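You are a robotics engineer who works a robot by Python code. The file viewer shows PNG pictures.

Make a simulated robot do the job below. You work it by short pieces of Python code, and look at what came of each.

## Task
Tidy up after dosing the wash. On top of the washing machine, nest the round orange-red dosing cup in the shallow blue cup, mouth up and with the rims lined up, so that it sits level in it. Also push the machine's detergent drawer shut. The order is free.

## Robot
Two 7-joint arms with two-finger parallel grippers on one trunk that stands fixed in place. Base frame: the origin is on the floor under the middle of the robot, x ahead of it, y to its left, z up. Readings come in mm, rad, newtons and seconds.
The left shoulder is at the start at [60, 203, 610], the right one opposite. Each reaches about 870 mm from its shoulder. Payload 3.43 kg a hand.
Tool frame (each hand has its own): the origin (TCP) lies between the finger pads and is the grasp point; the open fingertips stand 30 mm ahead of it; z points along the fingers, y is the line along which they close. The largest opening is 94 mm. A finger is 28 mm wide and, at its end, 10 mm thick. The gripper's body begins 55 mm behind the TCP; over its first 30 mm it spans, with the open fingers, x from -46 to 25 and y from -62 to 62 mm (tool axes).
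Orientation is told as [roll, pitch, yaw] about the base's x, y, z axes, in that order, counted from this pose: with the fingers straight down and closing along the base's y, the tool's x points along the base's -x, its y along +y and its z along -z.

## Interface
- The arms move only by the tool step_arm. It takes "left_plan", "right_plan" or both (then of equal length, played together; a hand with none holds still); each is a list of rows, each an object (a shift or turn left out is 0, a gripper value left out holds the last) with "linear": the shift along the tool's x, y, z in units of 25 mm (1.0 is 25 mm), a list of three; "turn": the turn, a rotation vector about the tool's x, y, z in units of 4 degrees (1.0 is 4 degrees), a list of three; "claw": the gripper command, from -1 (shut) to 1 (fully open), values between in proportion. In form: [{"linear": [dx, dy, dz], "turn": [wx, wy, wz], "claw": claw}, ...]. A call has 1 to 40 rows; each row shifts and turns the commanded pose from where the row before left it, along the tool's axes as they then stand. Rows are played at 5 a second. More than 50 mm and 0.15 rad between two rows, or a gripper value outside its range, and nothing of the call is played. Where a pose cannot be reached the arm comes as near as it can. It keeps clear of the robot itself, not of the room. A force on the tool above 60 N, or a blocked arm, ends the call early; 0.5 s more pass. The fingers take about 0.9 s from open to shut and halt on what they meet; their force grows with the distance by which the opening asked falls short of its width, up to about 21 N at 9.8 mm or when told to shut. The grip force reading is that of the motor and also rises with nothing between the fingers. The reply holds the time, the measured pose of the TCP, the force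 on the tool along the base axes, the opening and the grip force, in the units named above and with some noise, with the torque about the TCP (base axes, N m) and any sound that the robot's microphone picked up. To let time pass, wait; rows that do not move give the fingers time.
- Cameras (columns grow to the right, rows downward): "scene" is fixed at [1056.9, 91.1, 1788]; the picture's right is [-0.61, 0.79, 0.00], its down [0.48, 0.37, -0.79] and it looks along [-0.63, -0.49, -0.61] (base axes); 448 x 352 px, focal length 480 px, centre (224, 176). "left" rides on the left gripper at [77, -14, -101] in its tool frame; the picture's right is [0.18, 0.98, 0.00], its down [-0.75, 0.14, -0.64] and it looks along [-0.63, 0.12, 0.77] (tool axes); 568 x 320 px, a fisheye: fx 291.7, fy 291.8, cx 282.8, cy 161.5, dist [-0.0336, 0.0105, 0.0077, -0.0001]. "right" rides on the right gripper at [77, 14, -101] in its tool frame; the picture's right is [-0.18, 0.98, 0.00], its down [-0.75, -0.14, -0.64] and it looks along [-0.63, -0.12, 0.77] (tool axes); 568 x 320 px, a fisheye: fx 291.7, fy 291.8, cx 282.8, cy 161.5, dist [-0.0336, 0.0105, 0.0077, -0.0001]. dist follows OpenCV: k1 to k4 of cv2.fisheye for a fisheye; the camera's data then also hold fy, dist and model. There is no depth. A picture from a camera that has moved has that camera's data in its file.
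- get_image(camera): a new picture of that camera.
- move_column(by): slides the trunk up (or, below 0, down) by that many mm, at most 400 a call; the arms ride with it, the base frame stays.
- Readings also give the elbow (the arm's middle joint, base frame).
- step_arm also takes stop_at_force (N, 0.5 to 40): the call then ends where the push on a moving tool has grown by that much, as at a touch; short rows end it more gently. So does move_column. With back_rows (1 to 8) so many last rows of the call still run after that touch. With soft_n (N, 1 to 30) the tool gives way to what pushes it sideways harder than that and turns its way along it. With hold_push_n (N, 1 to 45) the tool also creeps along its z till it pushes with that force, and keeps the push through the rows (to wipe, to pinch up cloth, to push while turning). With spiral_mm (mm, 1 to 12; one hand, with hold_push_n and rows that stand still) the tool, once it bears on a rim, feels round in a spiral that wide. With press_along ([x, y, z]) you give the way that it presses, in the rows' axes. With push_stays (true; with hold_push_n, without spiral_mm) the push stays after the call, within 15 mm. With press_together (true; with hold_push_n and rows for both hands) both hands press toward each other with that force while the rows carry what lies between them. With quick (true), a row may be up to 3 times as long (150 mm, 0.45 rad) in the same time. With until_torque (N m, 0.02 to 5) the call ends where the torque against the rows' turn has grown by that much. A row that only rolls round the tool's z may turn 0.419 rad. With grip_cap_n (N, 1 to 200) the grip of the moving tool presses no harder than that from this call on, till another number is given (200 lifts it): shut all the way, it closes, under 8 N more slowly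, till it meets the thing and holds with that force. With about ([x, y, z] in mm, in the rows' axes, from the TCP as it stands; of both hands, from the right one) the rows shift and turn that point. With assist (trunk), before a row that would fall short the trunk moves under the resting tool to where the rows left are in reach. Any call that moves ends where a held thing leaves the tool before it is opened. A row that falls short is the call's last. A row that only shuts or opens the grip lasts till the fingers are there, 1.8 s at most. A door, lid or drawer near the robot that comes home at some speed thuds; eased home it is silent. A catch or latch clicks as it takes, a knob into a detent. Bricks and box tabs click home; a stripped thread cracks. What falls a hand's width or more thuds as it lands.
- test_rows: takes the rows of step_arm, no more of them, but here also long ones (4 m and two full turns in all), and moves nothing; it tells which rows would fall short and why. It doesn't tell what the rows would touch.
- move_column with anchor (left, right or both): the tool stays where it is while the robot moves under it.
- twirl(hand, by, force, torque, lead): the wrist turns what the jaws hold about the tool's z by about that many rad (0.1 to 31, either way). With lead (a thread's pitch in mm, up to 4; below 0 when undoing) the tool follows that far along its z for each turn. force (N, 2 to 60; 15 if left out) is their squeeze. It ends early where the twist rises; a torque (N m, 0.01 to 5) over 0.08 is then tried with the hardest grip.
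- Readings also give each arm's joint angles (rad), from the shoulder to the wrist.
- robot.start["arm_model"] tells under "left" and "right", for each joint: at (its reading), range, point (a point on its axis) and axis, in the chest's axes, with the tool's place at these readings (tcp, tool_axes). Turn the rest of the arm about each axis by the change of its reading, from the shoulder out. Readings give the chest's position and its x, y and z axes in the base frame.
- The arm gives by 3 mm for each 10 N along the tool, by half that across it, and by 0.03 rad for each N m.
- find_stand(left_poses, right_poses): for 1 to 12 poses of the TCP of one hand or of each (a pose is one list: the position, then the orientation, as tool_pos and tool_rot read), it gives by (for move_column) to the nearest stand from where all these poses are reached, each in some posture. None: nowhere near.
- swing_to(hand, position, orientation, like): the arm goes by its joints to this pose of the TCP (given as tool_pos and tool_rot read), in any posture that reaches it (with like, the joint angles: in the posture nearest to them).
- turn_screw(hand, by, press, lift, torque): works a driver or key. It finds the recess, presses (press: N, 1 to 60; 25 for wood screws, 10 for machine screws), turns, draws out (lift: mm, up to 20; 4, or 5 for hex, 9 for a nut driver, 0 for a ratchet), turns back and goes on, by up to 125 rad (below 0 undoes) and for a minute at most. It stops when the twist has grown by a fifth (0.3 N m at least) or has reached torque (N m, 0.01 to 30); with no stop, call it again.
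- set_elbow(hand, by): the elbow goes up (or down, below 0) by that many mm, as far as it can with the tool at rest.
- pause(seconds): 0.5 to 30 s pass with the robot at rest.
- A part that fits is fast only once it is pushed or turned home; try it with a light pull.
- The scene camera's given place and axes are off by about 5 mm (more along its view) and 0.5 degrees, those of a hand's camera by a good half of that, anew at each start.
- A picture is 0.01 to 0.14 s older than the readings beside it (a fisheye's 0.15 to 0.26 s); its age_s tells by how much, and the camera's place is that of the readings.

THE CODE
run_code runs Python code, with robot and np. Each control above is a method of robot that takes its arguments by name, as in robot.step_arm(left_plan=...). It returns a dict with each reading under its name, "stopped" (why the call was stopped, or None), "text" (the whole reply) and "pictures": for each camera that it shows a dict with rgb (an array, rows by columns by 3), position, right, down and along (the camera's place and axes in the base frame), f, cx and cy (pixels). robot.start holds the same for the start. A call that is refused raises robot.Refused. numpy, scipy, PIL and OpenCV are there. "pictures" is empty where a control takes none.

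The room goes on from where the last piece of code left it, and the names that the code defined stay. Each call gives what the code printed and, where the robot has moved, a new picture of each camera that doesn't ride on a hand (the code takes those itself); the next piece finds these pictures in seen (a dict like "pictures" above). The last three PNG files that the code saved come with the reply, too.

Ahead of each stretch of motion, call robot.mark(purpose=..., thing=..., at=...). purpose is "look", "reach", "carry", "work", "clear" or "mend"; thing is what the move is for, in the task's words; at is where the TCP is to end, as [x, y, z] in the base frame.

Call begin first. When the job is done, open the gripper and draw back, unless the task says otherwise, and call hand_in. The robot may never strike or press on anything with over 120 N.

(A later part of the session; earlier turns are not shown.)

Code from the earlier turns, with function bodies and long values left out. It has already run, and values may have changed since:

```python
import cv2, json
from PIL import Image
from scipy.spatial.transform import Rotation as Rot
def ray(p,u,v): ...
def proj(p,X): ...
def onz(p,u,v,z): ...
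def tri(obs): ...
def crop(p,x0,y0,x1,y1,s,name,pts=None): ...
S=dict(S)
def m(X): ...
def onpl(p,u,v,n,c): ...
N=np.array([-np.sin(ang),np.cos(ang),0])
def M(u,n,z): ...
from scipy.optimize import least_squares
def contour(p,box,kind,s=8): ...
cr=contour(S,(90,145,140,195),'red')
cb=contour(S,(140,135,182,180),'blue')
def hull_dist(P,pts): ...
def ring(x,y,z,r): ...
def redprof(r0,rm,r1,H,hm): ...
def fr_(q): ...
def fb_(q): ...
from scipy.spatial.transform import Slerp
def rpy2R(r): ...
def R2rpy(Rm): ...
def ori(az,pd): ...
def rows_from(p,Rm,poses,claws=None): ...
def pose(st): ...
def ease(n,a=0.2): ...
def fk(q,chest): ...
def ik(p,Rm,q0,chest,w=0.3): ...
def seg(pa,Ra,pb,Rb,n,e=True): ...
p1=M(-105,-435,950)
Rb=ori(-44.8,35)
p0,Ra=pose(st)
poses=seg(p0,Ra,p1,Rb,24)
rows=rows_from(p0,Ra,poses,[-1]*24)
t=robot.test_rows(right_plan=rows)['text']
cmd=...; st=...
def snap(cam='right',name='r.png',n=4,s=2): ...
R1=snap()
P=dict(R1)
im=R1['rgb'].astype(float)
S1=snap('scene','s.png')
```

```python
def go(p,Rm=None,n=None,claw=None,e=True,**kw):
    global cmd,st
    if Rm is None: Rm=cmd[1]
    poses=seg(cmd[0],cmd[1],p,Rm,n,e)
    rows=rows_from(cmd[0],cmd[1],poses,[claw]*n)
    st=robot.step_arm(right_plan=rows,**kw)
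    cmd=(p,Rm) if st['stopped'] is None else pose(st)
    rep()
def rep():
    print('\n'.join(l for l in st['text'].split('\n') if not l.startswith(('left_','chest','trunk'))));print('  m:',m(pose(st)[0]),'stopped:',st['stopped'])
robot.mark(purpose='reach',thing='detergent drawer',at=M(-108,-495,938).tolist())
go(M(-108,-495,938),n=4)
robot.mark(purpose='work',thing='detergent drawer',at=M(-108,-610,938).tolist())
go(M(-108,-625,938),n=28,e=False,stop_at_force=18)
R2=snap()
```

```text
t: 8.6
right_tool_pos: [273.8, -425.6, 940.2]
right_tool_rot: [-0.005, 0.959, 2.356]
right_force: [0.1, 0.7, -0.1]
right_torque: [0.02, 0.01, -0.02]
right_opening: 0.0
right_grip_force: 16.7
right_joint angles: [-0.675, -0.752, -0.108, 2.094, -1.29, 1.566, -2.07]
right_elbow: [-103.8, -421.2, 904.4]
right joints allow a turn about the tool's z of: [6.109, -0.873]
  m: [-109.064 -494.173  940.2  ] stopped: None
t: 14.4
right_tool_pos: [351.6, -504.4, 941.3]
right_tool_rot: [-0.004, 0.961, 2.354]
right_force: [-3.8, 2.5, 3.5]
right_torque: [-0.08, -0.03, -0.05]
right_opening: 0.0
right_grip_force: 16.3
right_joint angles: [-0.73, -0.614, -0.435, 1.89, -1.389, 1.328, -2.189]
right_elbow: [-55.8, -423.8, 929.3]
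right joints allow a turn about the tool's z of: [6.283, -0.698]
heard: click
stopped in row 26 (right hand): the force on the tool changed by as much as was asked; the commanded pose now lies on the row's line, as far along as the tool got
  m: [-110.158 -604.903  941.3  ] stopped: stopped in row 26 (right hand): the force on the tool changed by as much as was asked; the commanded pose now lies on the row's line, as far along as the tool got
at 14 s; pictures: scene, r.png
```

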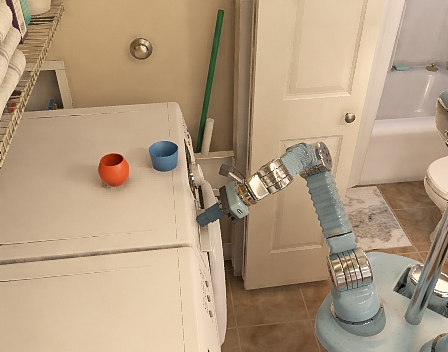

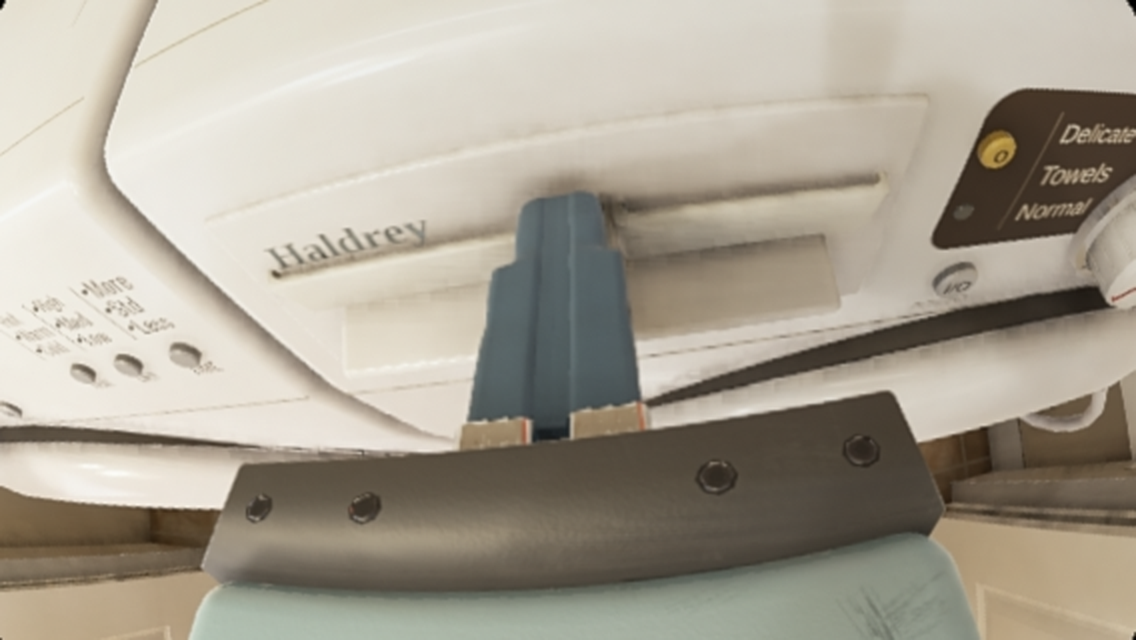

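```python
red=M(-241,-843,1030);blue=M(-300,-707,1090)
for az in (-70,-75,-80,-85,-90):
  for pd in (10,15,20):
    Rg=ori(az,pd)
    W=[(M(-115,-575,990),ori(-50,30)),(M(-135,-620,1070),ori(-60,22)),(M(-165,-725,1080),Rg),(red,Rg),(red+[-10,15,70],ori(az+5,pd)),(blue+[0,0,10],ori(-60,pd)),(blue-[0,0,40],ori(-60,pd))]
    wr=red-205*Rg[:,2]
    print(az,pd,round(np.linalg.norm(wr-[59.5,-203.3,690])),robot.test_rows(right_plan=rows_from(*cmd,W))['text'])
```

```text
-70 10 608 every row is in reach
-70 15 622 every row is in reach
-70 20 636 right hand would fall short: row 5 (row 5: joint 7 at its end (1 is at the shoulder); short by 8.0 mm and 0.0 rad; another posture of the arm reaches the last pose; with assist the robot looks for a place from which the rows are in reach)
-75 10 613 every row is in reach
-75 15 627 every row is in reach
-75 20 641 right hand would fall short: row 5 (row 5: the arm is stretched; short by 13.0 mm and 0.017 rad; another posture of the arm reaches the last pose; with assist the robot looks for a place from which the rows are in reach)
-80 10 620 every row is in reach
-80 15 633 every row is in reach
-80 20 647 right hand would fall short: row 5 (row 5: the arm is stretched; short by 26.0 mm and 0.017 rad; another posture of the arm reaches the last pose; with assist the robot looks for a place from which the rows are in reach)
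-85 10 628 every row is in reach
-85 15 641 right hand would fall short: row 5 (row 5: the arm is stretched; short by 6.0 mm and 0.0 rad; another posture of the arm reaches the last pose; with assist the robot looks for a place from which the rows are in reach)
-85 20 655 right hand would fall short: row 5 (row 5: the arm is stretched; short by 44.0 mm and 0.052 rad; another posture of the arm reaches the last pose; with assist the robot looks for a place from which the rows are in reach)
-90 10 638 every row is in reach
-90 15 650 right hand would fall short: row 5 (row 5: the arm is stretched; short by 26.0 mm and 0.035 rad; another posture of the arm reaches the last pose; with assist the robot looks for a place from which the rows are in reach)
-90 20 664 right hand would fall short: row 5 (row 5: the arm is stretched; short by 72.0 mm and 0.087 rad; another posture of the arm reaches the last pose; with assist the robot looks for a place from which the rows are in reach)
at 14 s; pictures: scene
```

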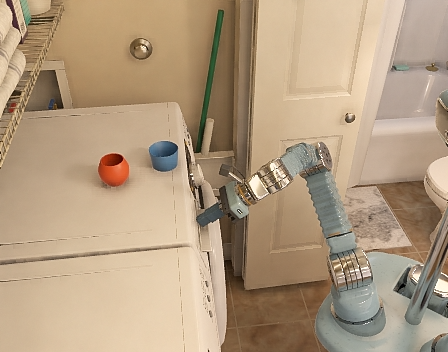

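```python
from scipy.interpolate import CubicSpline
def path(W,Ra,Rb,n,rot=None):
    W=np.array(W);d=np.r_[0,np.cumsum(np.linalg.norm(np.diff(W,axis=0),axis=1))];d/=d[-1]
    cs=CubicSpline(d,W,bc_type='natural');sl=Slerp([0,1],Rot.from_matrix([Ra,Rb]))
    return [(cs(t),sl(np.clip(t if rot is None else rot(t),0,1)).as_matrix()) for t in ease(n)]
def play(poses,claws=None,**kw):
    global st,cmd
    rows=rows_from(*cmd,poses,claws)
    t=robot.test_rows(right_plan=rows)['text']
    if 'every row' not in t: print('NOT PLAYED',t);return False
    st=robot.step_arm(right_plan=rows,**kw)
    cmd=poses[-1] if st['stopped'] is None else pose(st)
    rep();return True
hov=M(-170,-733,1078)
poses=path([cmd[0],M(-112,-585,968),M(-122,-594,1030),M(-140,-650,1072),hov],cmd[1],ori(-78,15),16,rot=lambda t:(t-0.1)/0.9)
robot.mark(purpose='reach',thing='orange-red dosing cup',at=hov.tolist())
play(poses,[-1]*5+[1]*11)
R3=snap(n=6)
```

```text
t: 18.0
right_tool_pos: [402.4, -637.3, 1076.1]
right_tool_rot: [-0.004, 1.308, 1.775]
right_force: [0.6, 0.4, 0.0]
right_torque: [0.01, 0.0, 0.0]
right_opening: 94.0
right_grip_force: 0.2
right_joint angles: [-0.463, -0.03, -0.677, 1.203, -1.501, 1.15, -2.032]
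right_elbow: [87.5, -332.3, 1008.2]
right joints allow a turn about the tool's z of: [4.887, -0.873]
  m: [-168.665 -734.595 1076.1  ] stopped: None
at 18 s; pictures: scene, r.png
```

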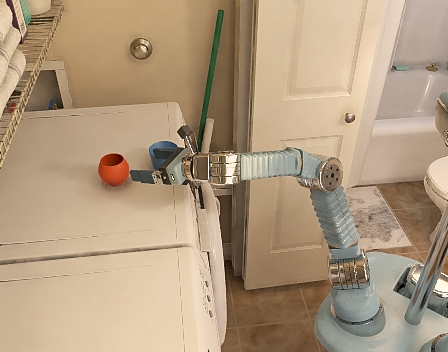

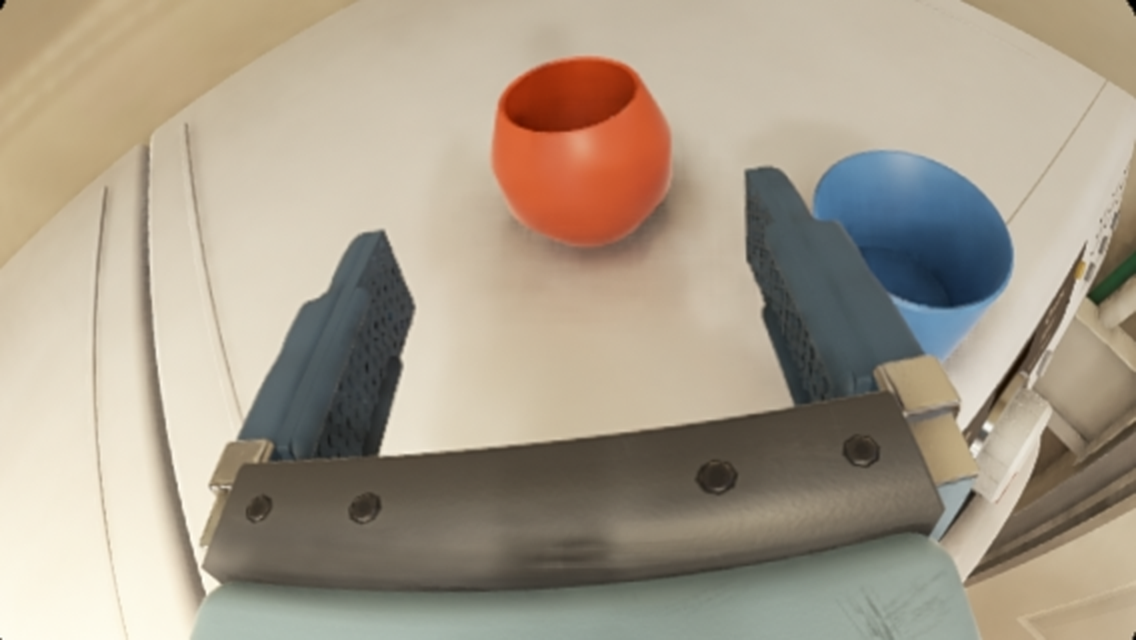

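```python
cr3=contour(R3,(235,18,350,135),'red')
crop(R3,235,18,350,135,9,'a.png',cr3[::12])
crop(R3,395,65,520,190,8,'b.png')
S3=snap('scene','s.png')
crop(S3,90,115,230,215,9,'c.png',proj(S3,[pose(st)[0]+pose(st)[1]@np.array(v) for v in [(14,47,30),(-14,47,30),(14,-47,30),(-14,-47,30),(14,57,30),(14,-57,30),(-14,-57,30)]]))
import os;os.remove('s.png')
```

```text
at 18 s; pictures: a.png, b.png, c.png
```

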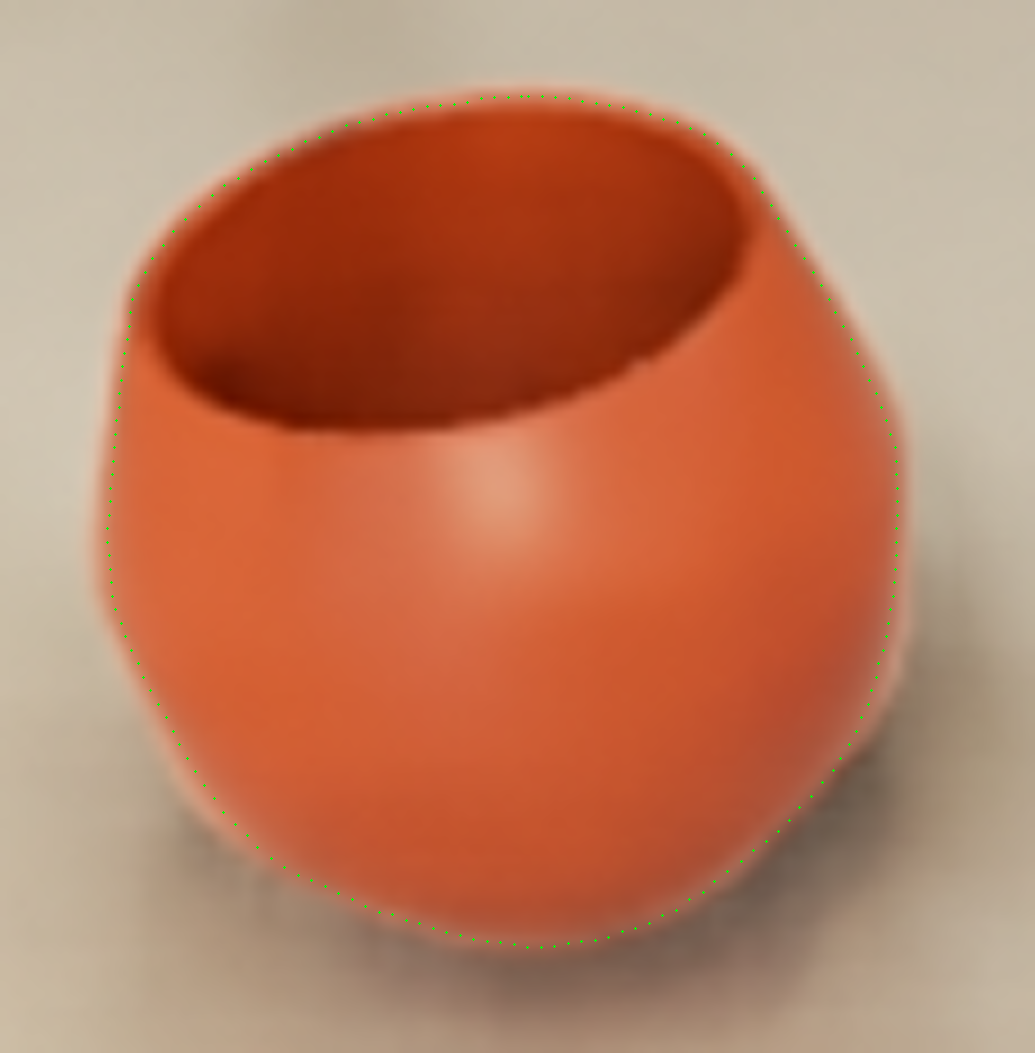

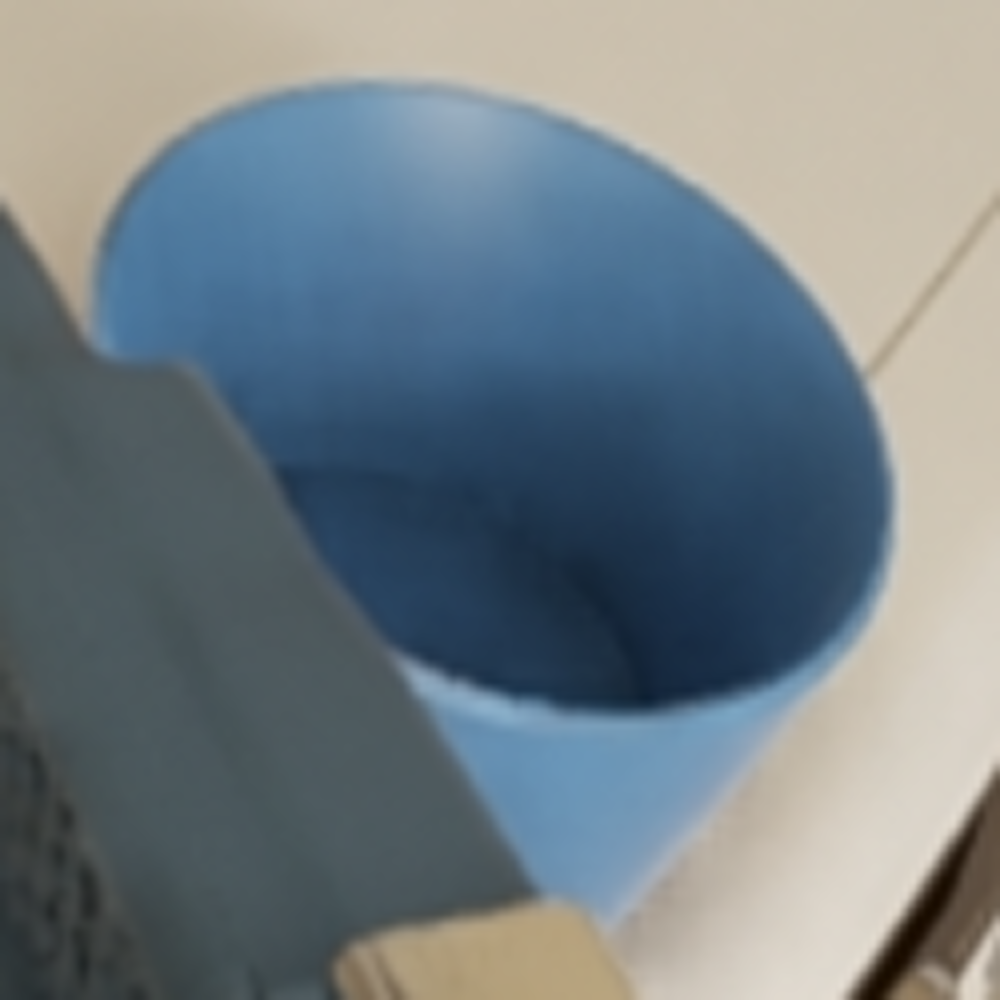

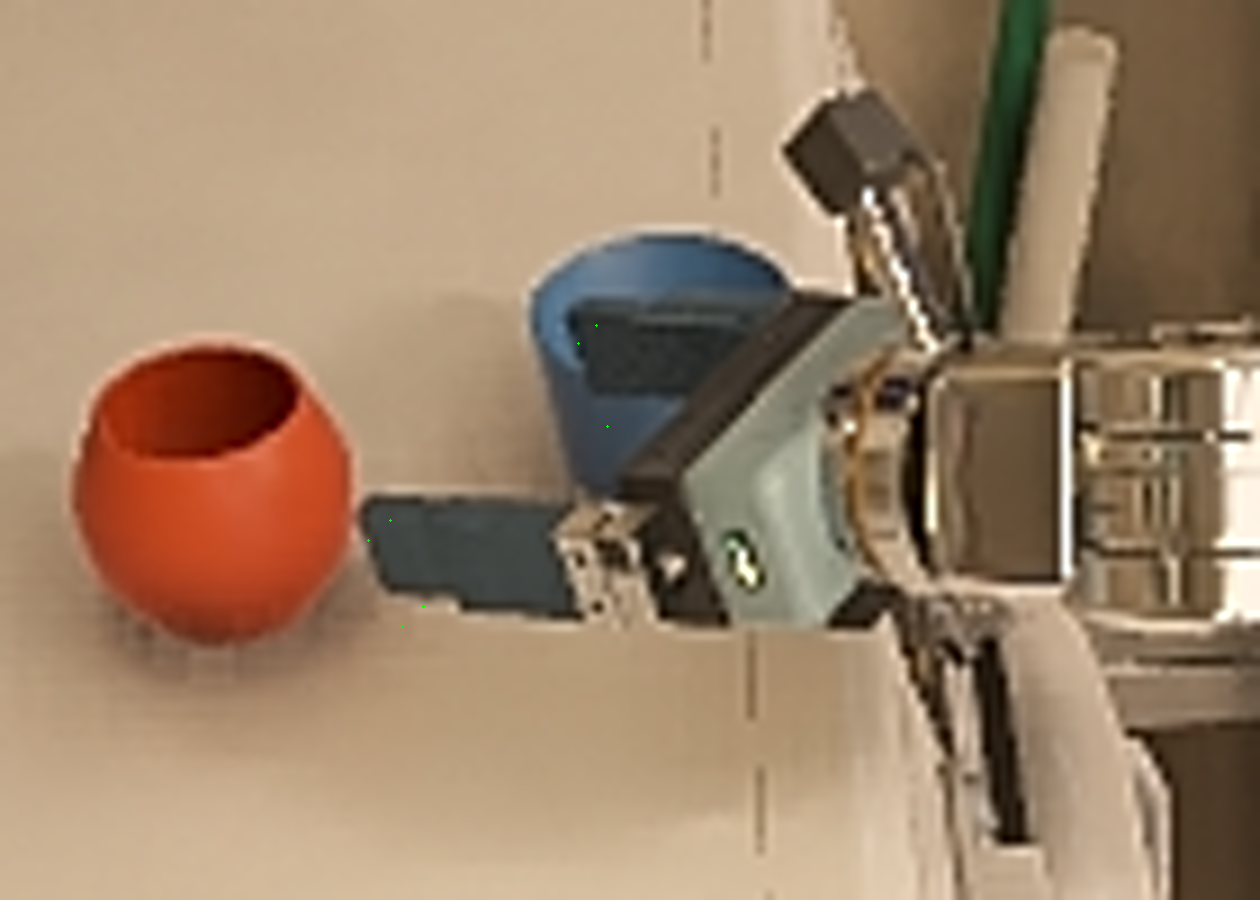

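```python
from scipy.ndimage import map_coordinates,gaussian_filter1d
SC=dict(S);SC['cx']=224-1.4;SC['cy']=176-3.1
def lum(p): 
    im=p['rgb'].astype(float);return im@[0.299,0.587,0.114]
def refine(p,c,rng=1.6,img=None,closed=True,sig=8):
    g=lum(p) if img is None else img
    cs=gaussian_filter1d(c,sig,axis=0,mode='wrap' if closed else 'nearest') if sig else c
    t=np.gradient(cs,axis=0);t/=np.linalg.norm(t,axis=1)[:,None];nn=np.stack([t[:,1],-t[:,0]],1)
    ds=np.arange(-rng,rng+.01,0.05);out=[]
    for a,b in zip(cs,nn):
        P1=a+(ds[:,None]+.5)*b;P0=a+(ds[:,None]-.5)*b
        v=np.abs(map_coordinates(g,P1[:,::-1].T,order=1)-map_coordinates(g,P0[:,::-1].T,order=1))
        w=np.maximum(v-0.7*v.max(),0);out.append(a+(ds@w/w.sum())*b)
    return np.array(out)
e3=refine(R3,cr3)[::12];es=refine(S,cr,1.0)[::6]
mouth3=(np.array([(157,305),(165,345),(200,388),(250,415),(320,431),(400,432),(480,421),(560,398),(640,363),(700,322),(738,272),(749,230)])/9-0.5)+[235,18]
rimb=(np.array([(95,300),(108,230),(150,165),(220,112),(300,85),(390,77),(480,89),(580,123),(680,180),(770,255),(840,340),(880,420),(895,510),(885,575)])/8-0.5)+[395,65]
rimb_in=(np.array([(410,655),(480,685),(560,706),(640,712),(720,700),(790,673),(840,632)])/8-0.5)+[395,65]
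floorb=(np.array([(290,467),(360,468),(440,486),(520,528),(590,585),(630,645),(642,690)])/8-0.5)+[395,65]
ebs=refine(S,cb,1.5)[::6]
def redP(q):
    x,y,z0,r0,z1,r1,z2,r2,z3,r3=q[:10]
    return [ring(x,y,z,r) for z,r in ((z0,r0),(z1,r1),(z2,r2),(z3,r3))]
def f(q):
    P=np.vstack(redP(q))
    return np.r_[hull_dist(proj(R3,P),e3),2*hull_dist(proj(SC,P),es),3*hull_dist(proj(R3,ring(q[0],q[1],q[8],q[10])),mouth3)]
s=least_squares(f,[428,-765,980,20,1000,36,1022,40,1055,29,28]);qr=s.x;print(qr,np.std(s.fun),m(np.r_[qr[:2],0]))
def f(q):
    x,y,z0,r0,z1,r1,t=q
    return np.r_[3*hull_dist(proj(R3,ring(x,y,z1,r1)),rimb),3*hull_dist(proj(R3,ring(x,y,z1,r1-t)),rimb_in),hull_dist(proj(SC,np.vstack([ring(x,y,z0,r0),ring(x,y,z1,r1)])),ebs)]
s=least_squares(f,[290,-712,985,34,1035,41,1.5]);qb=s.x;print(qb,np.std(s.fun),m(np.r_[qb[:2],0]))
crop(R3,235,18,350,135,9,'a.png',proj(R3,np.vstack(redP(qr))))
crop(SC,85,125,195,200,10,'b.png',proj(SC,np.vstack(redP(qr)+[ring(*qb[[0,1,2,3]]),ring(*qb[[0,1,4,5]])])))
tp,tR=pose(st)
crop(R3,150,60,520,200,4,'c.png',proj(R3,np.vstack([[tp+tR@np.array(v) for v in [(14,47,30),(-14,47,30),(14,-47,30),(-14,-47,30),(14,57,30),(14,-57,30)]],ring(*qb[[0,1,4,5]]),ring(qb[0],qb[1],qb[2]+2,qb[3]-1.5)])))
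```

```text
[ 426.677 -770.     975.963   26.37   993.534   37.551 1018.196   40.931
 1044.358   30.684   27.801] 0.5653429834943537 [-245.718 -845.325    0.   ]
[ 289.796 -715.178  976.668   34.715 1027.301   41.       1.612] 0.5929764318356563 [-303.269 -709.57     0.   ]
at 18 s; pictures: a.png, b.png, c.png
```

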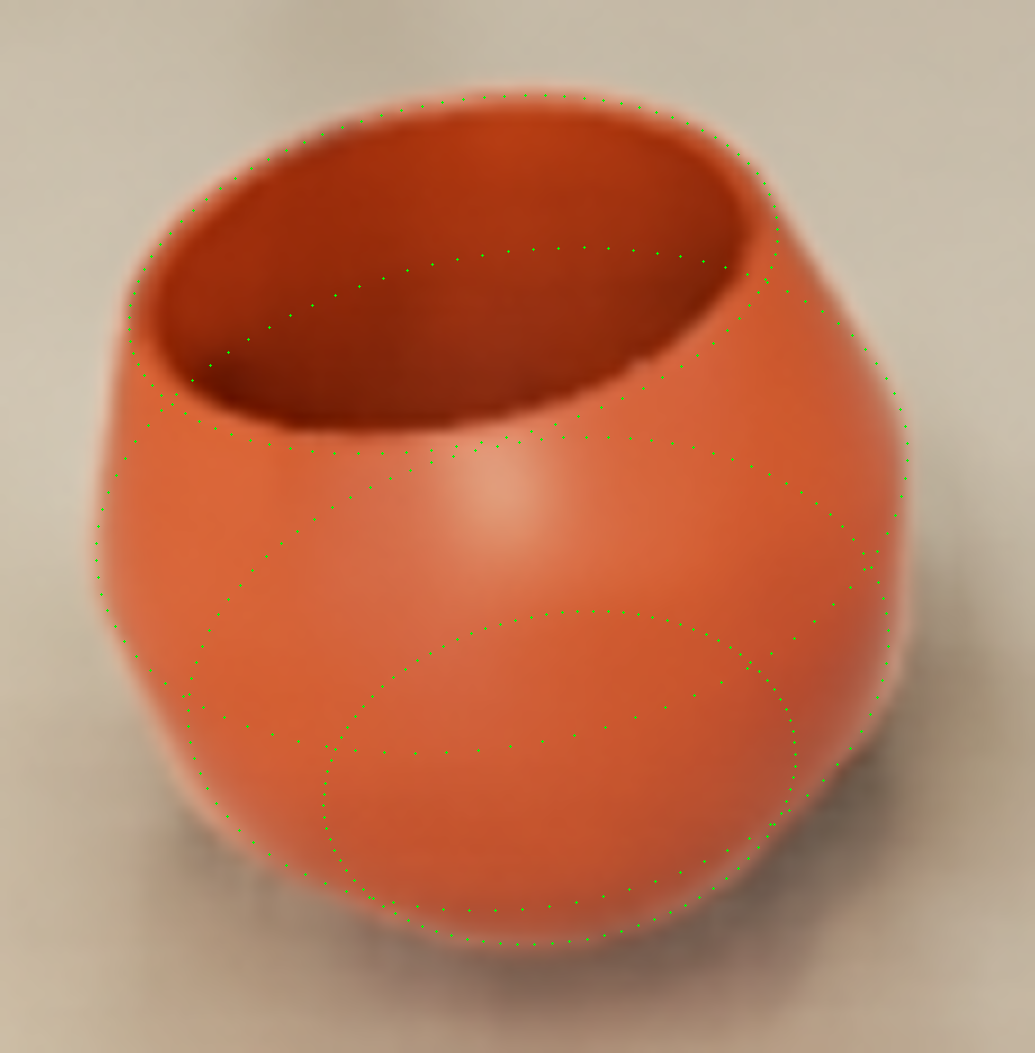

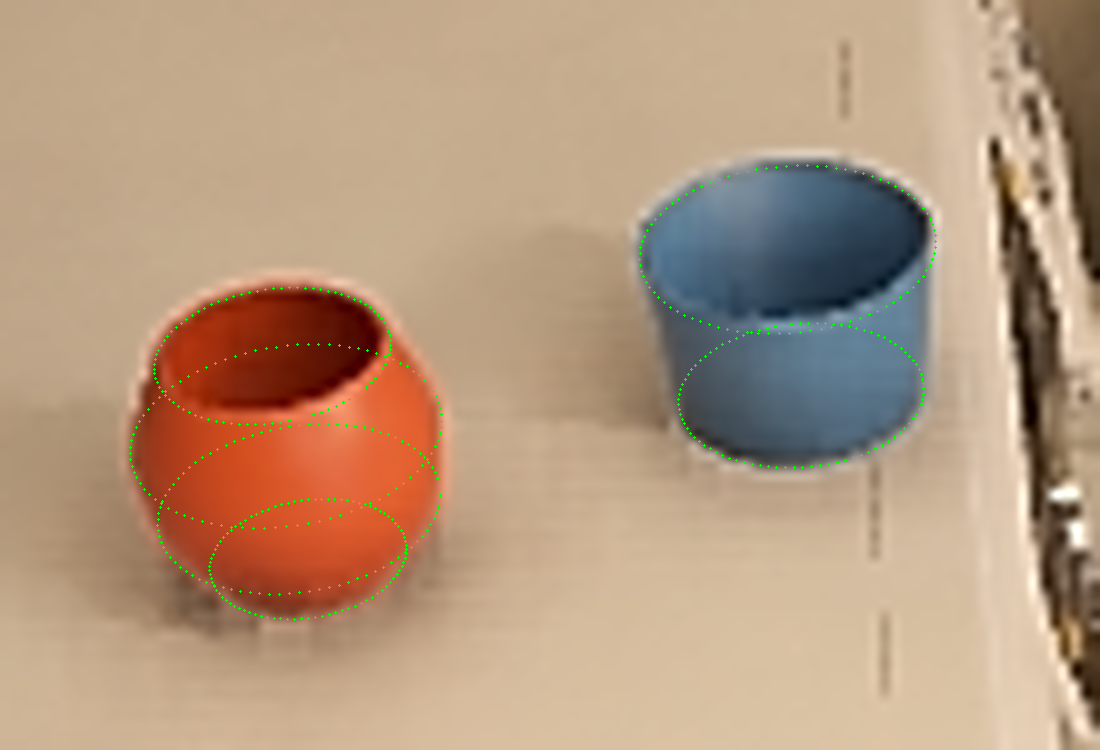

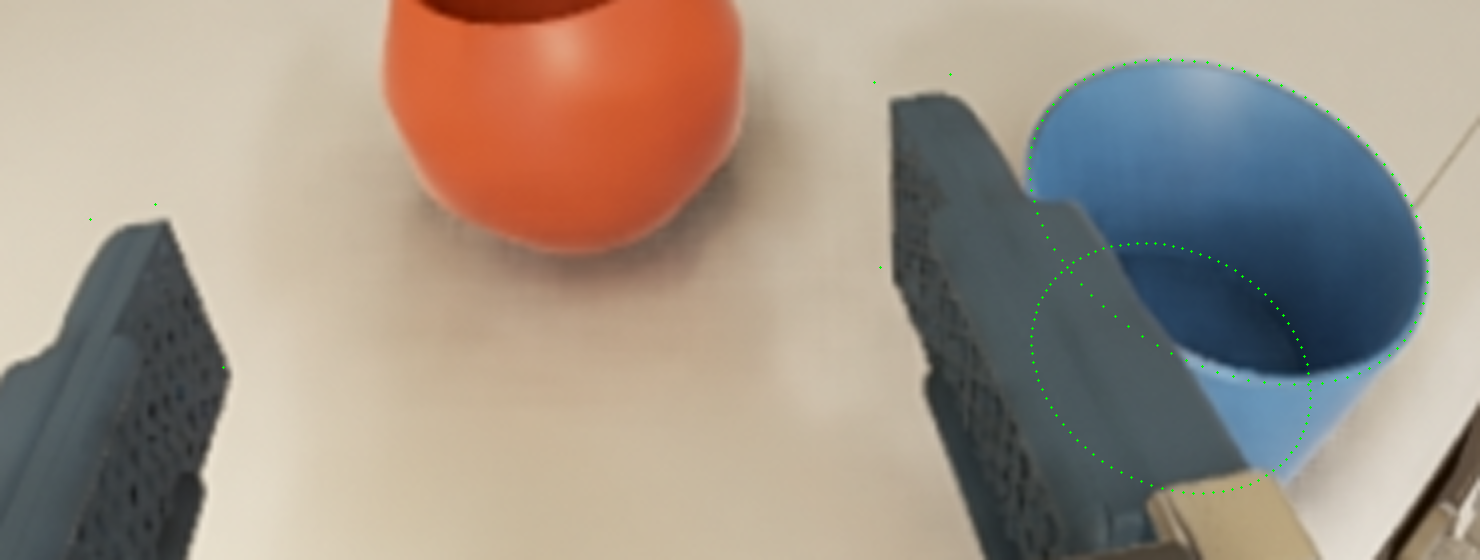

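```python
tips=np.array([(14,47,30),(-14,47,30),(14,-47,30),(-14,-47,30)],float)
obs=np.array([(890,99),(893,280),(167,219),(231,374)])/4-0.5+[150,60]
def corr(p,c):
    q=dict(p);B=np.stack([p['right'],p['down'],p['along']],1)
    q['position']=np.array(p['position'])+B@c[:3];B=B@Rot.from_rotvec(np.radians(c[3:6])).as_matrix()
    q['right'],q['down'],q['along']=B.T;return q
T3=pose(st)
def f(z):
    q=z[:11];b=z[11:17];c=z[17:23];d=z[23:29]
    H=corr(R3,c);Sx=corr(SC,d);P=np.vstack(redP(q));x,y,r0,z1,r1,t=b
    return np.r_[.5*hull_dist(proj(H,P),e3),hull_dist(proj(Sx,P),es),2*hull_dist(proj(H,ring(q[0],q[1],q[8],q[10])),mouth3),
      2*hull_dist(proj(H,ring(x,y,z1,r1)),rimb),2*hull_dist(proj(H,ring(x,y,z1,r1-t)),rimb_in),hull_dist(proj(Sx,np.vstack([ring(x,y,q[2],r0),ring(x,y,z1,r1)])),ebs),
      (proj(H,T3[0]+tips@T3[1].T)-obs).ravel()/1.5,c[:3]/2,c[3:]/.25,d[:3]/[2.5,2.5,7],d[3:]/[.05,.05,.4]]
s=least_squares(f,np.r_[qr,qb[[0,1,3,4,5,6]],np.zeros(12)]);z=s.x
print(z[:11],z[11:17],z[17:23],z[23:],sep='\n')
```

```text
[ 428.185 -770.631  977.795   26.069  995.562   37.453 1020.219   40.842
 1046.497   30.445   27.781]
[ 292.058 -715.239   34.674 1030.578   40.696    1.559]
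[-1.897 -1.093 -0.069  0.226  0.121 -0.217]
[-1.165  0.367 -0.565 -0.005 -0.012  0.187]
at 18 s; pictures: none, as the robot has not moved
```

```python
z3=z.copy()
G=np.array([428,-770.5,1027.]);Rg=ori(-78,15)
robot.mark(purpose='reach',thing='orange-red dosing cup',at=G.tolist())
play(seg(*cmd,G-48*Rg[:,2],Rg,7))
R4=snap(n=6);T4=pose(st)
H=corr(R4,z[17:23])
crop(H,140,0,460,220,4,'a.png',proj(H,np.vstack(redP(z))))
```

```text
t: 19.8
right_tool_pos: [420.0, -725.6, 1037.9]
right_tool_rot: [-0.004, 1.306, 1.773]
right_force: [0.1, 0.2, 0.7]
right_torque: [0.02, -0.03, -0.01]
right_opening: 94.0
right_grip_force: 0.1
right_joint angles: [-0.148, 0.178, -0.826, 1.04, -1.127, 0.798, -2.133]
right_elbow: [148.7, -330.0, 997.6]
right joints allow a turn about the tool's z of: [6.109, -0.873]
  m: [-218.918 -809.302 1037.9  ] stopped: None
at 20 s; pictures: scene, r.png, a.png
```

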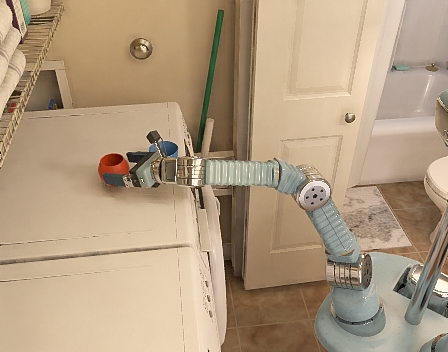

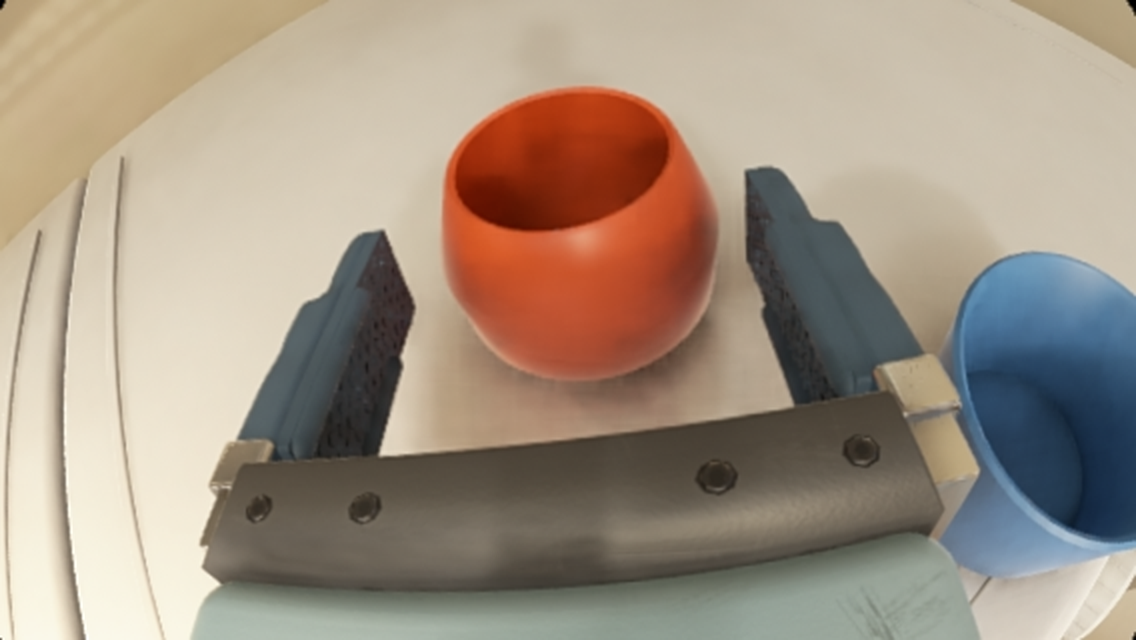

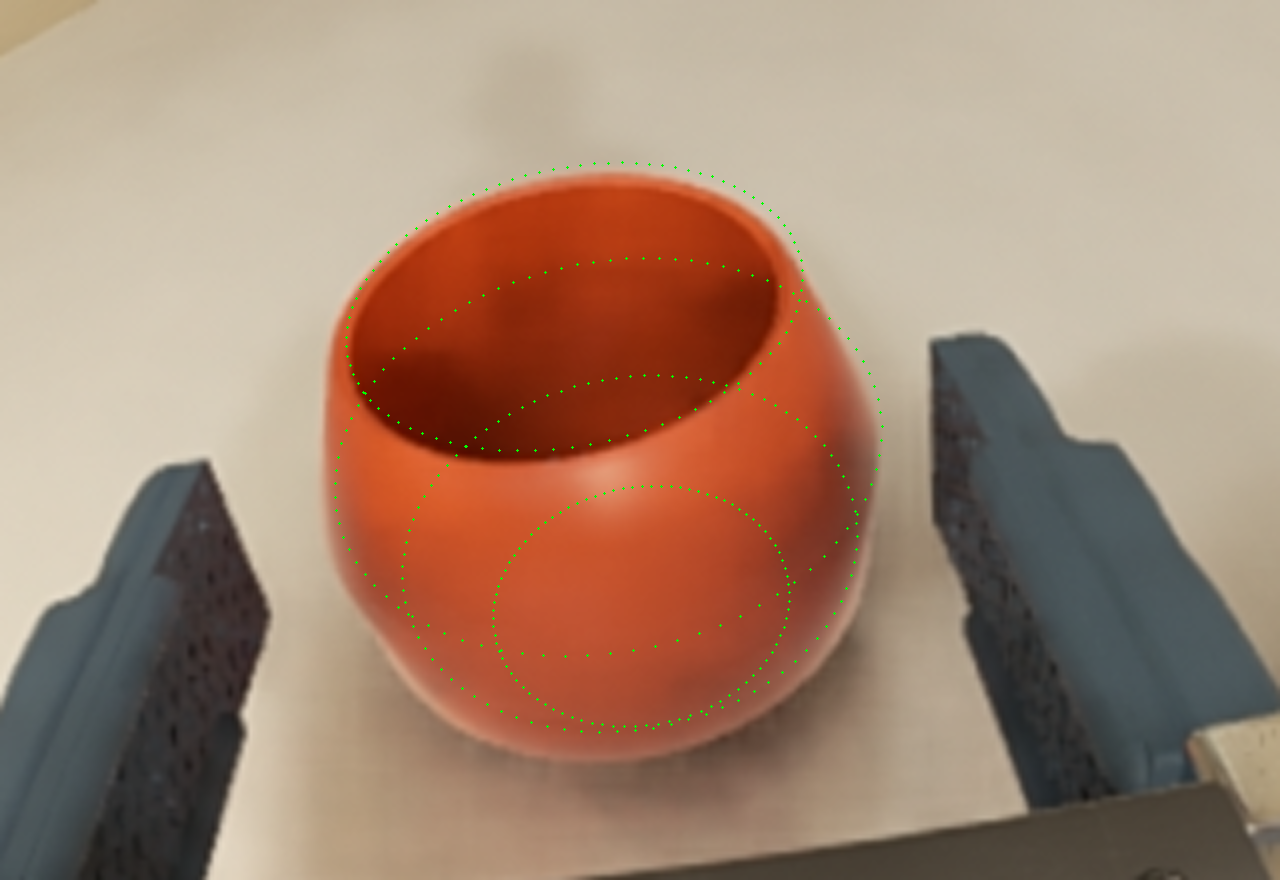

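```python
cr4=contour(R4,(212,35,368,198),'red')
def chroma(p): 
    im=p['rgb'].astype(float);return im[...,0]-im[...,1]
def contour2(p,box,thr,s=8):
    x0,y0,x1,y1=box
    f=cv2.resize(chroma(p)[y0:y1,x0:x1].astype(np.float32),None,fx=s,fy=s,interpolation=cv2.INTER_CUBIC)
    cs,_=cv2.findContours((f>thr).astype(np.uint8),cv2.RETR_EXTERNAL,cv2.CHAIN_APPROX_NONE)
    return (max(cs,key=cv2.contourArea)[:,0,:]+0.5)/s-0.5+[x0,y0]
def halfedge(p,c):
    g=chroma(p);cs=gaussian_filter1d(c,10,axis=0,mode='wrap');ctr=cs.mean(0);out=[]
    for a in cs:
        b=(a-ctr)/np.linalg.norm(a-ctr);ds=np.arange(-1.5,2.5,.05)
        v=map_coordinates(g,(a+ds[:,None]*b)[:,::-1].T,order=1);h=(v.max()+v.min())/2
        out.append(a+b*ds[np.where(v>h)[0].max()])
    return np.array(out)
e3=halfedge(R3,contour2(R3,(235,18,350,135),42))[::20];e4=halfedge(R4,contour2(R4,(212,35,368,198),42))[::30]
mouth4=refine(R4,(np.array([(351,365),(360,397),(390,428),(440,452),(500,462),(570,456),(640,435),(700,403),(750,360),(774,320),(779,290)])/4-0.5)+[140,0],closed=False,sig=0)
rimb4=refine(R4,np.array([(959,312),(968,288),(985,268),(1005,256),(1030,252),(1060,255),(1090,266),(1115,281),(1131,293)])/2-0.5,closed=False,sig=0)
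botb4=refine(R4,np.array([(947,548),(962,564),(982,574),(1005,578),(1030,576)])/2-0.5,closed=False,sig=0,img=R4['rgb'][...,2].astype(float)-R4['rgb'][...,0])
def f(z):
    q=z[:11];b=z[11:17];c=z[17:23];d=z[23:29];e=z[29:35]
    H=corr(R3,c+e);H4=corr(R4,c);Sx=corr(SC,d);P=np.vstack(redP(q));x,y,r0,z1,r1,t=b
    B=np.vstack([ring(x,y,q[2],r0),ring(x,y,z1,r1)])
    return np.r_[.7*hull_dist(proj(H,P),e3),.7*hull_dist(proj(H4,P),e4),hull_dist(proj(Sx,P),es),2*hull_dist(proj(H,ring(q[0],q[1],q[8],q[10])),mouth3),2*hull_dist(proj(H4,ring(q[0],q[1],q[8],q[10])),mouth4),
      2*hull_dist(proj(H,ring(x,y,z1,r1)),rimb),2*hull_dist(proj(H4,ring(x,y,z1,r1)),rimb4),hull_dist(proj(H4,B),botb4),2*hull_dist(proj(H,ring(x,y,z1,r1-t)),rimb_in),hull_dist(proj(Sx,B),ebs),
      (proj(H4,T4[0]+tips@T4[1].T)-obs).ravel()/1.5,c[:3]/2,c[3:]/.25,d[:3]/[2.5,2.5,7],d[3:]/[.05,.05,.4],e[:3]/.5,e[3:]/.1]
s=least_squares(f,np.r_[z3,np.zeros(6)]);z=s.x
print(z[:11],z[11:17],z[17:23],z[23:29],z[29:],np.std(s.fun),sep='\n')
H=corr(R4,z[17:23])
crop(H,200,20,568,300,4,'a.png',proj(H,np.vstack(redP(z)+[ring(z[11],z[12],z[2],z[13]),ring(z[11],z[12],z[14],z[15])])))
print('cmd',cmd[0],'meas',T4[0], 'cam-based tcp',R4['position']-T4[1]@np.array([77,14,-101]), R3['position']-T3[1]@np.array([77,14,-101]),T3[0])
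print('belly in tool',T4[1].T@(np.r_[z[:2],z[6]]-T4[0]))
```

```text
[ 426.761 -766.625  983.54    27.182 1000.841   38.308 1024.471   39.854
 1049.655   30.481   27.417]
[ 292.949 -713.26    35.104 1034.357   40.025    1.901]
[-0.668 -4.442  0.15  -0.008  0.182 -0.132]
[-1.54  -2.448 14.411  0.02  -0.021 -0.032]
[-0.769  1.157 -0.529 -0.172  0.014 -0.276]
0.4201608219541119
cmd [ 418.36  -725.149 1039.423] meas [ 420.  -725.6 1037.9] cam-based tcp [ 419.429 -724.006 1036.866] [ 401.015 -638.744 1076.02 ] [ 402.4 -637.3 1076.1]
belly in tool [-2.088  1.79  43.607]
at 20 s; pictures: a.png
```

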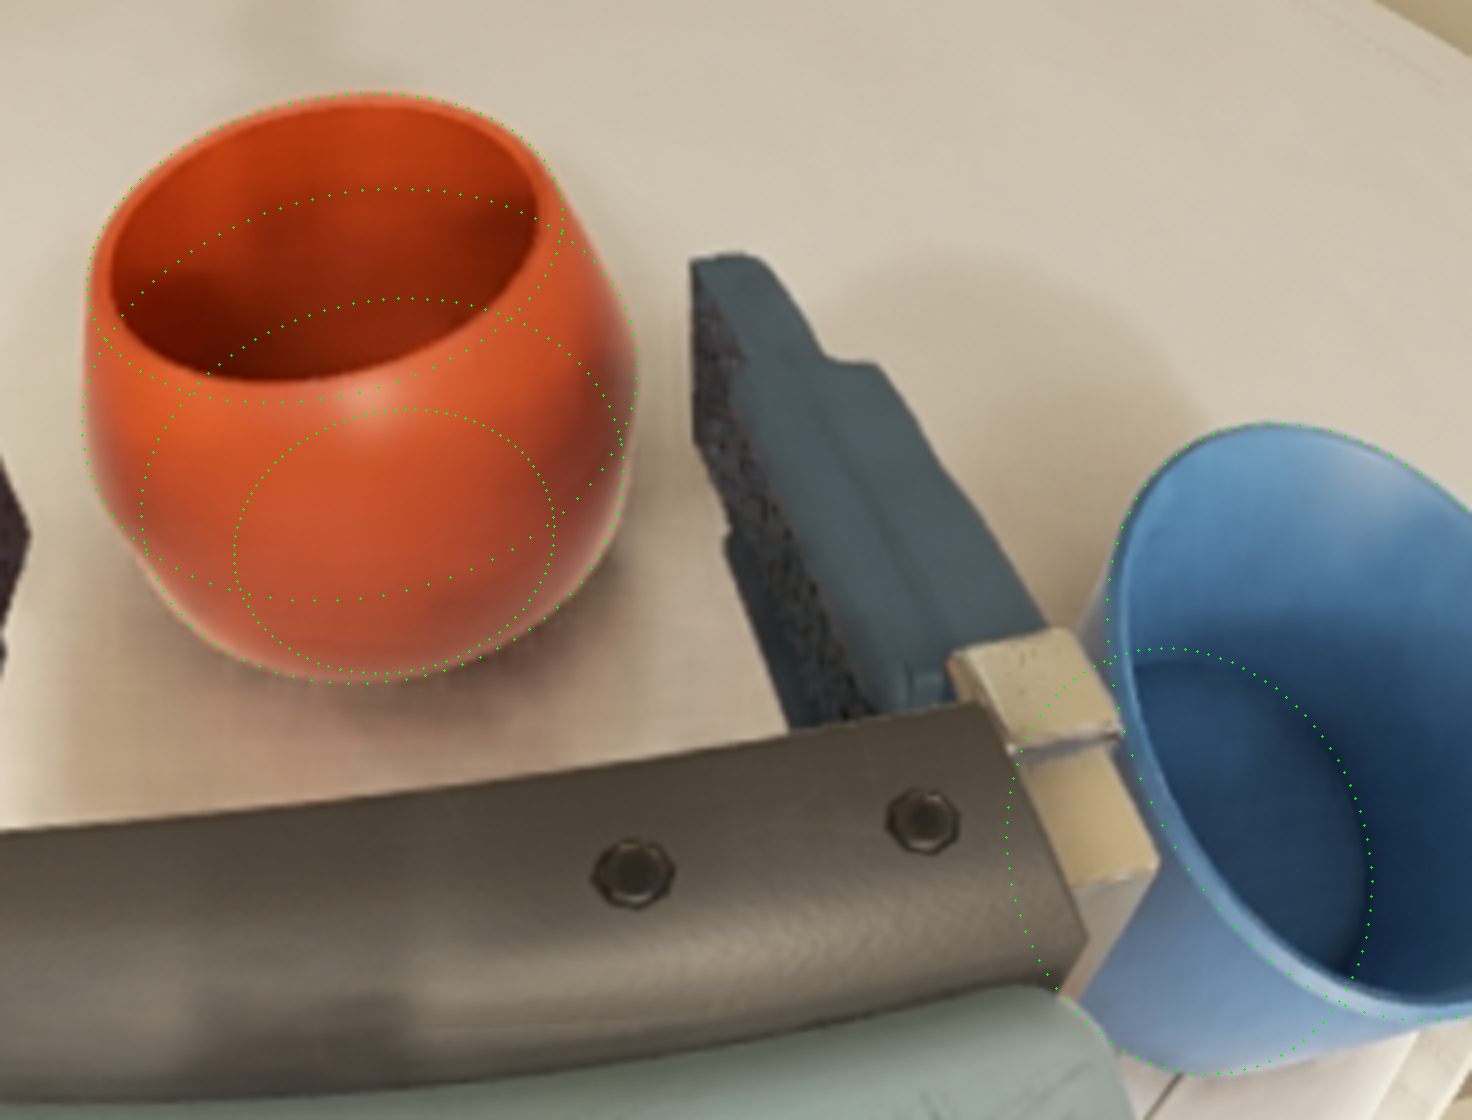

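```python
z4=z.copy()
G=np.array([425.7,-767.0,1031.])
robot.mark(purpose='reach',thing='orange-red dosing cup',at=G.tolist())
poses=seg(*cmd,G,Rg,6)+[(G,Rg)]*2
play(poses,[None]*7+[-1],grip_cap_n=12)
R5=snap(n=6);T5=pose(st)
H=corr(R5,z[17:23])
crop(H,140,20,460,260,4,'a.png',proj(H,np.vstack(redP(z))))
print(R5['position']-T5[1]@np.array([77,14,-101]))
```

```text
t: 22.3
right_tool_pos: [426.8, -767.1, 1029.0]
right_tool_rot: [-0.006, 1.31, 1.774]
right_force: [-0.2, 0.1, 1.5]
right_mean force: [0.19, -0.13, 0.26]
right_torque: [0.06, 0.02, -0.02]
right_opening: 83.3
right_grip_force: 11.8
right_joint angles: [0.105, 0.3, -0.77, 0.862, -0.862, 0.714, -2.295]
right_elbow: [181.6, -350.8, 976.8]
right joints allow a turn about the tool's z of: [5.934, -0.698]
  m: [-243.574 -843.37  1029.   ] stopped: None
[ 427.575 -766.702 1028.883]
at 22 s; pictures: scene, r.png, a.png
```

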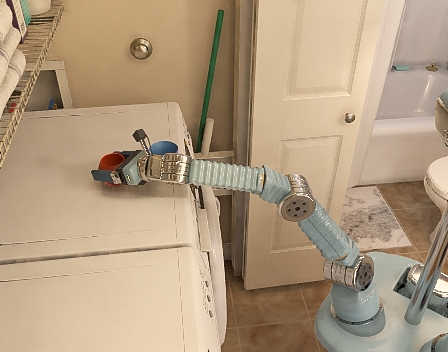

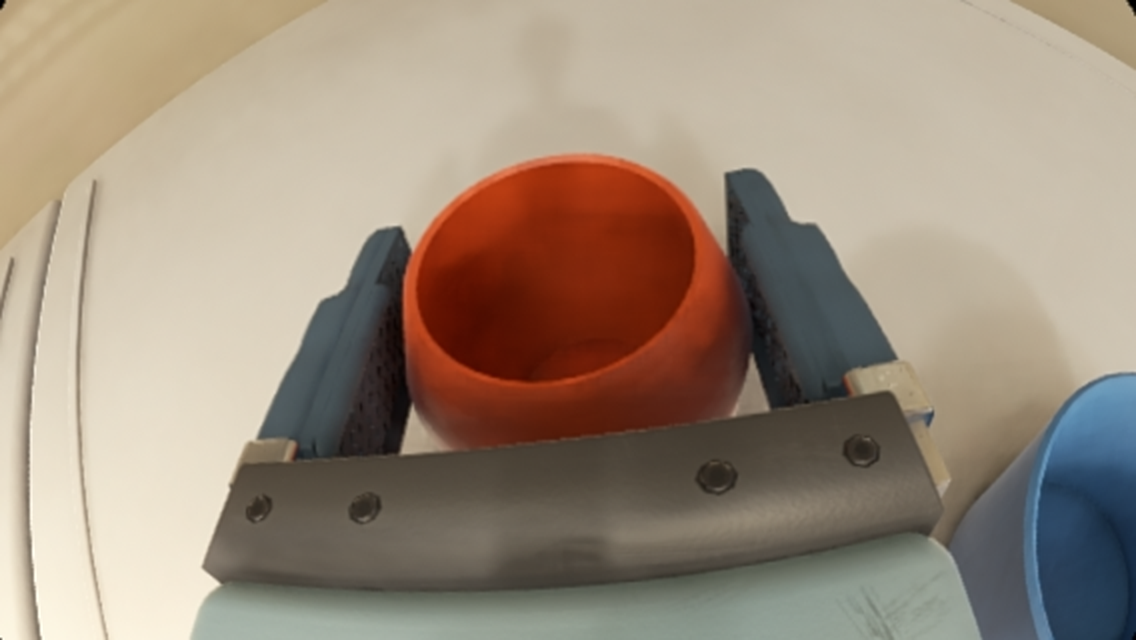

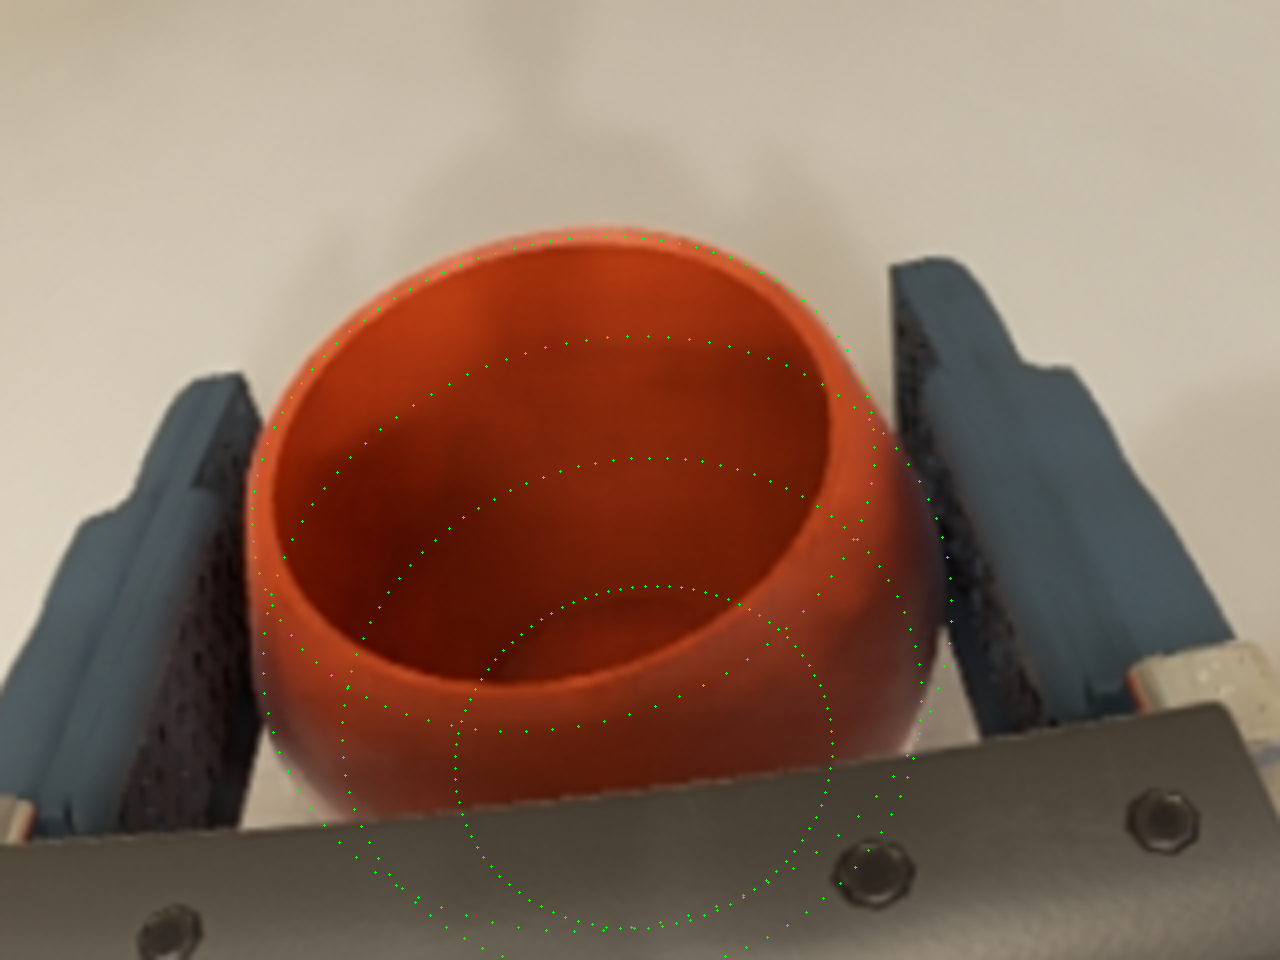

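```python
B=np.array([290.8,-713.0,1092.])
robot.mark(purpose='carry',thing='orange-red dosing cup',at=[290.8,-713.0,1062.])
poses=path([G,[423,-764,1056],[385,-749,1093],[330,-728,1100],B],Rg,Rg,16)
play(poses)
R6=snap(n=6);T6=pose(st)
S6=snap('scene','s.png',n=6)
crop(S6,120,95,230,185,10,'b.png')
print(R6['position']-T6[1]@np.array([77,14,-101]))
```

```text
t: 25.8
right_tool_pos: [292.4, -713.0, 1090.1]
right_tool_rot: [-0.006, 1.312, 1.776]
right_force: [0.7, 0.6, -0.3]
right_torque: [-0.01, -0.02, 0.02]
right_opening: 83.3
right_grip_force: 11.8
right_joint angles: [-0.22, -0.218, -0.59, 1.208, -1.429, 0.99, -2.238]
right_elbow: [21.5, -349.3, 1000.3]
right joints allow a turn about the tool's z of: [5.236, -0.698]
  m: [-299.889 -709.883 1090.1  ] stopped: None
[ 291.262 -712.839 1091.439]
at 26 s; pictures: scene, r.png, s.png, b.png
```

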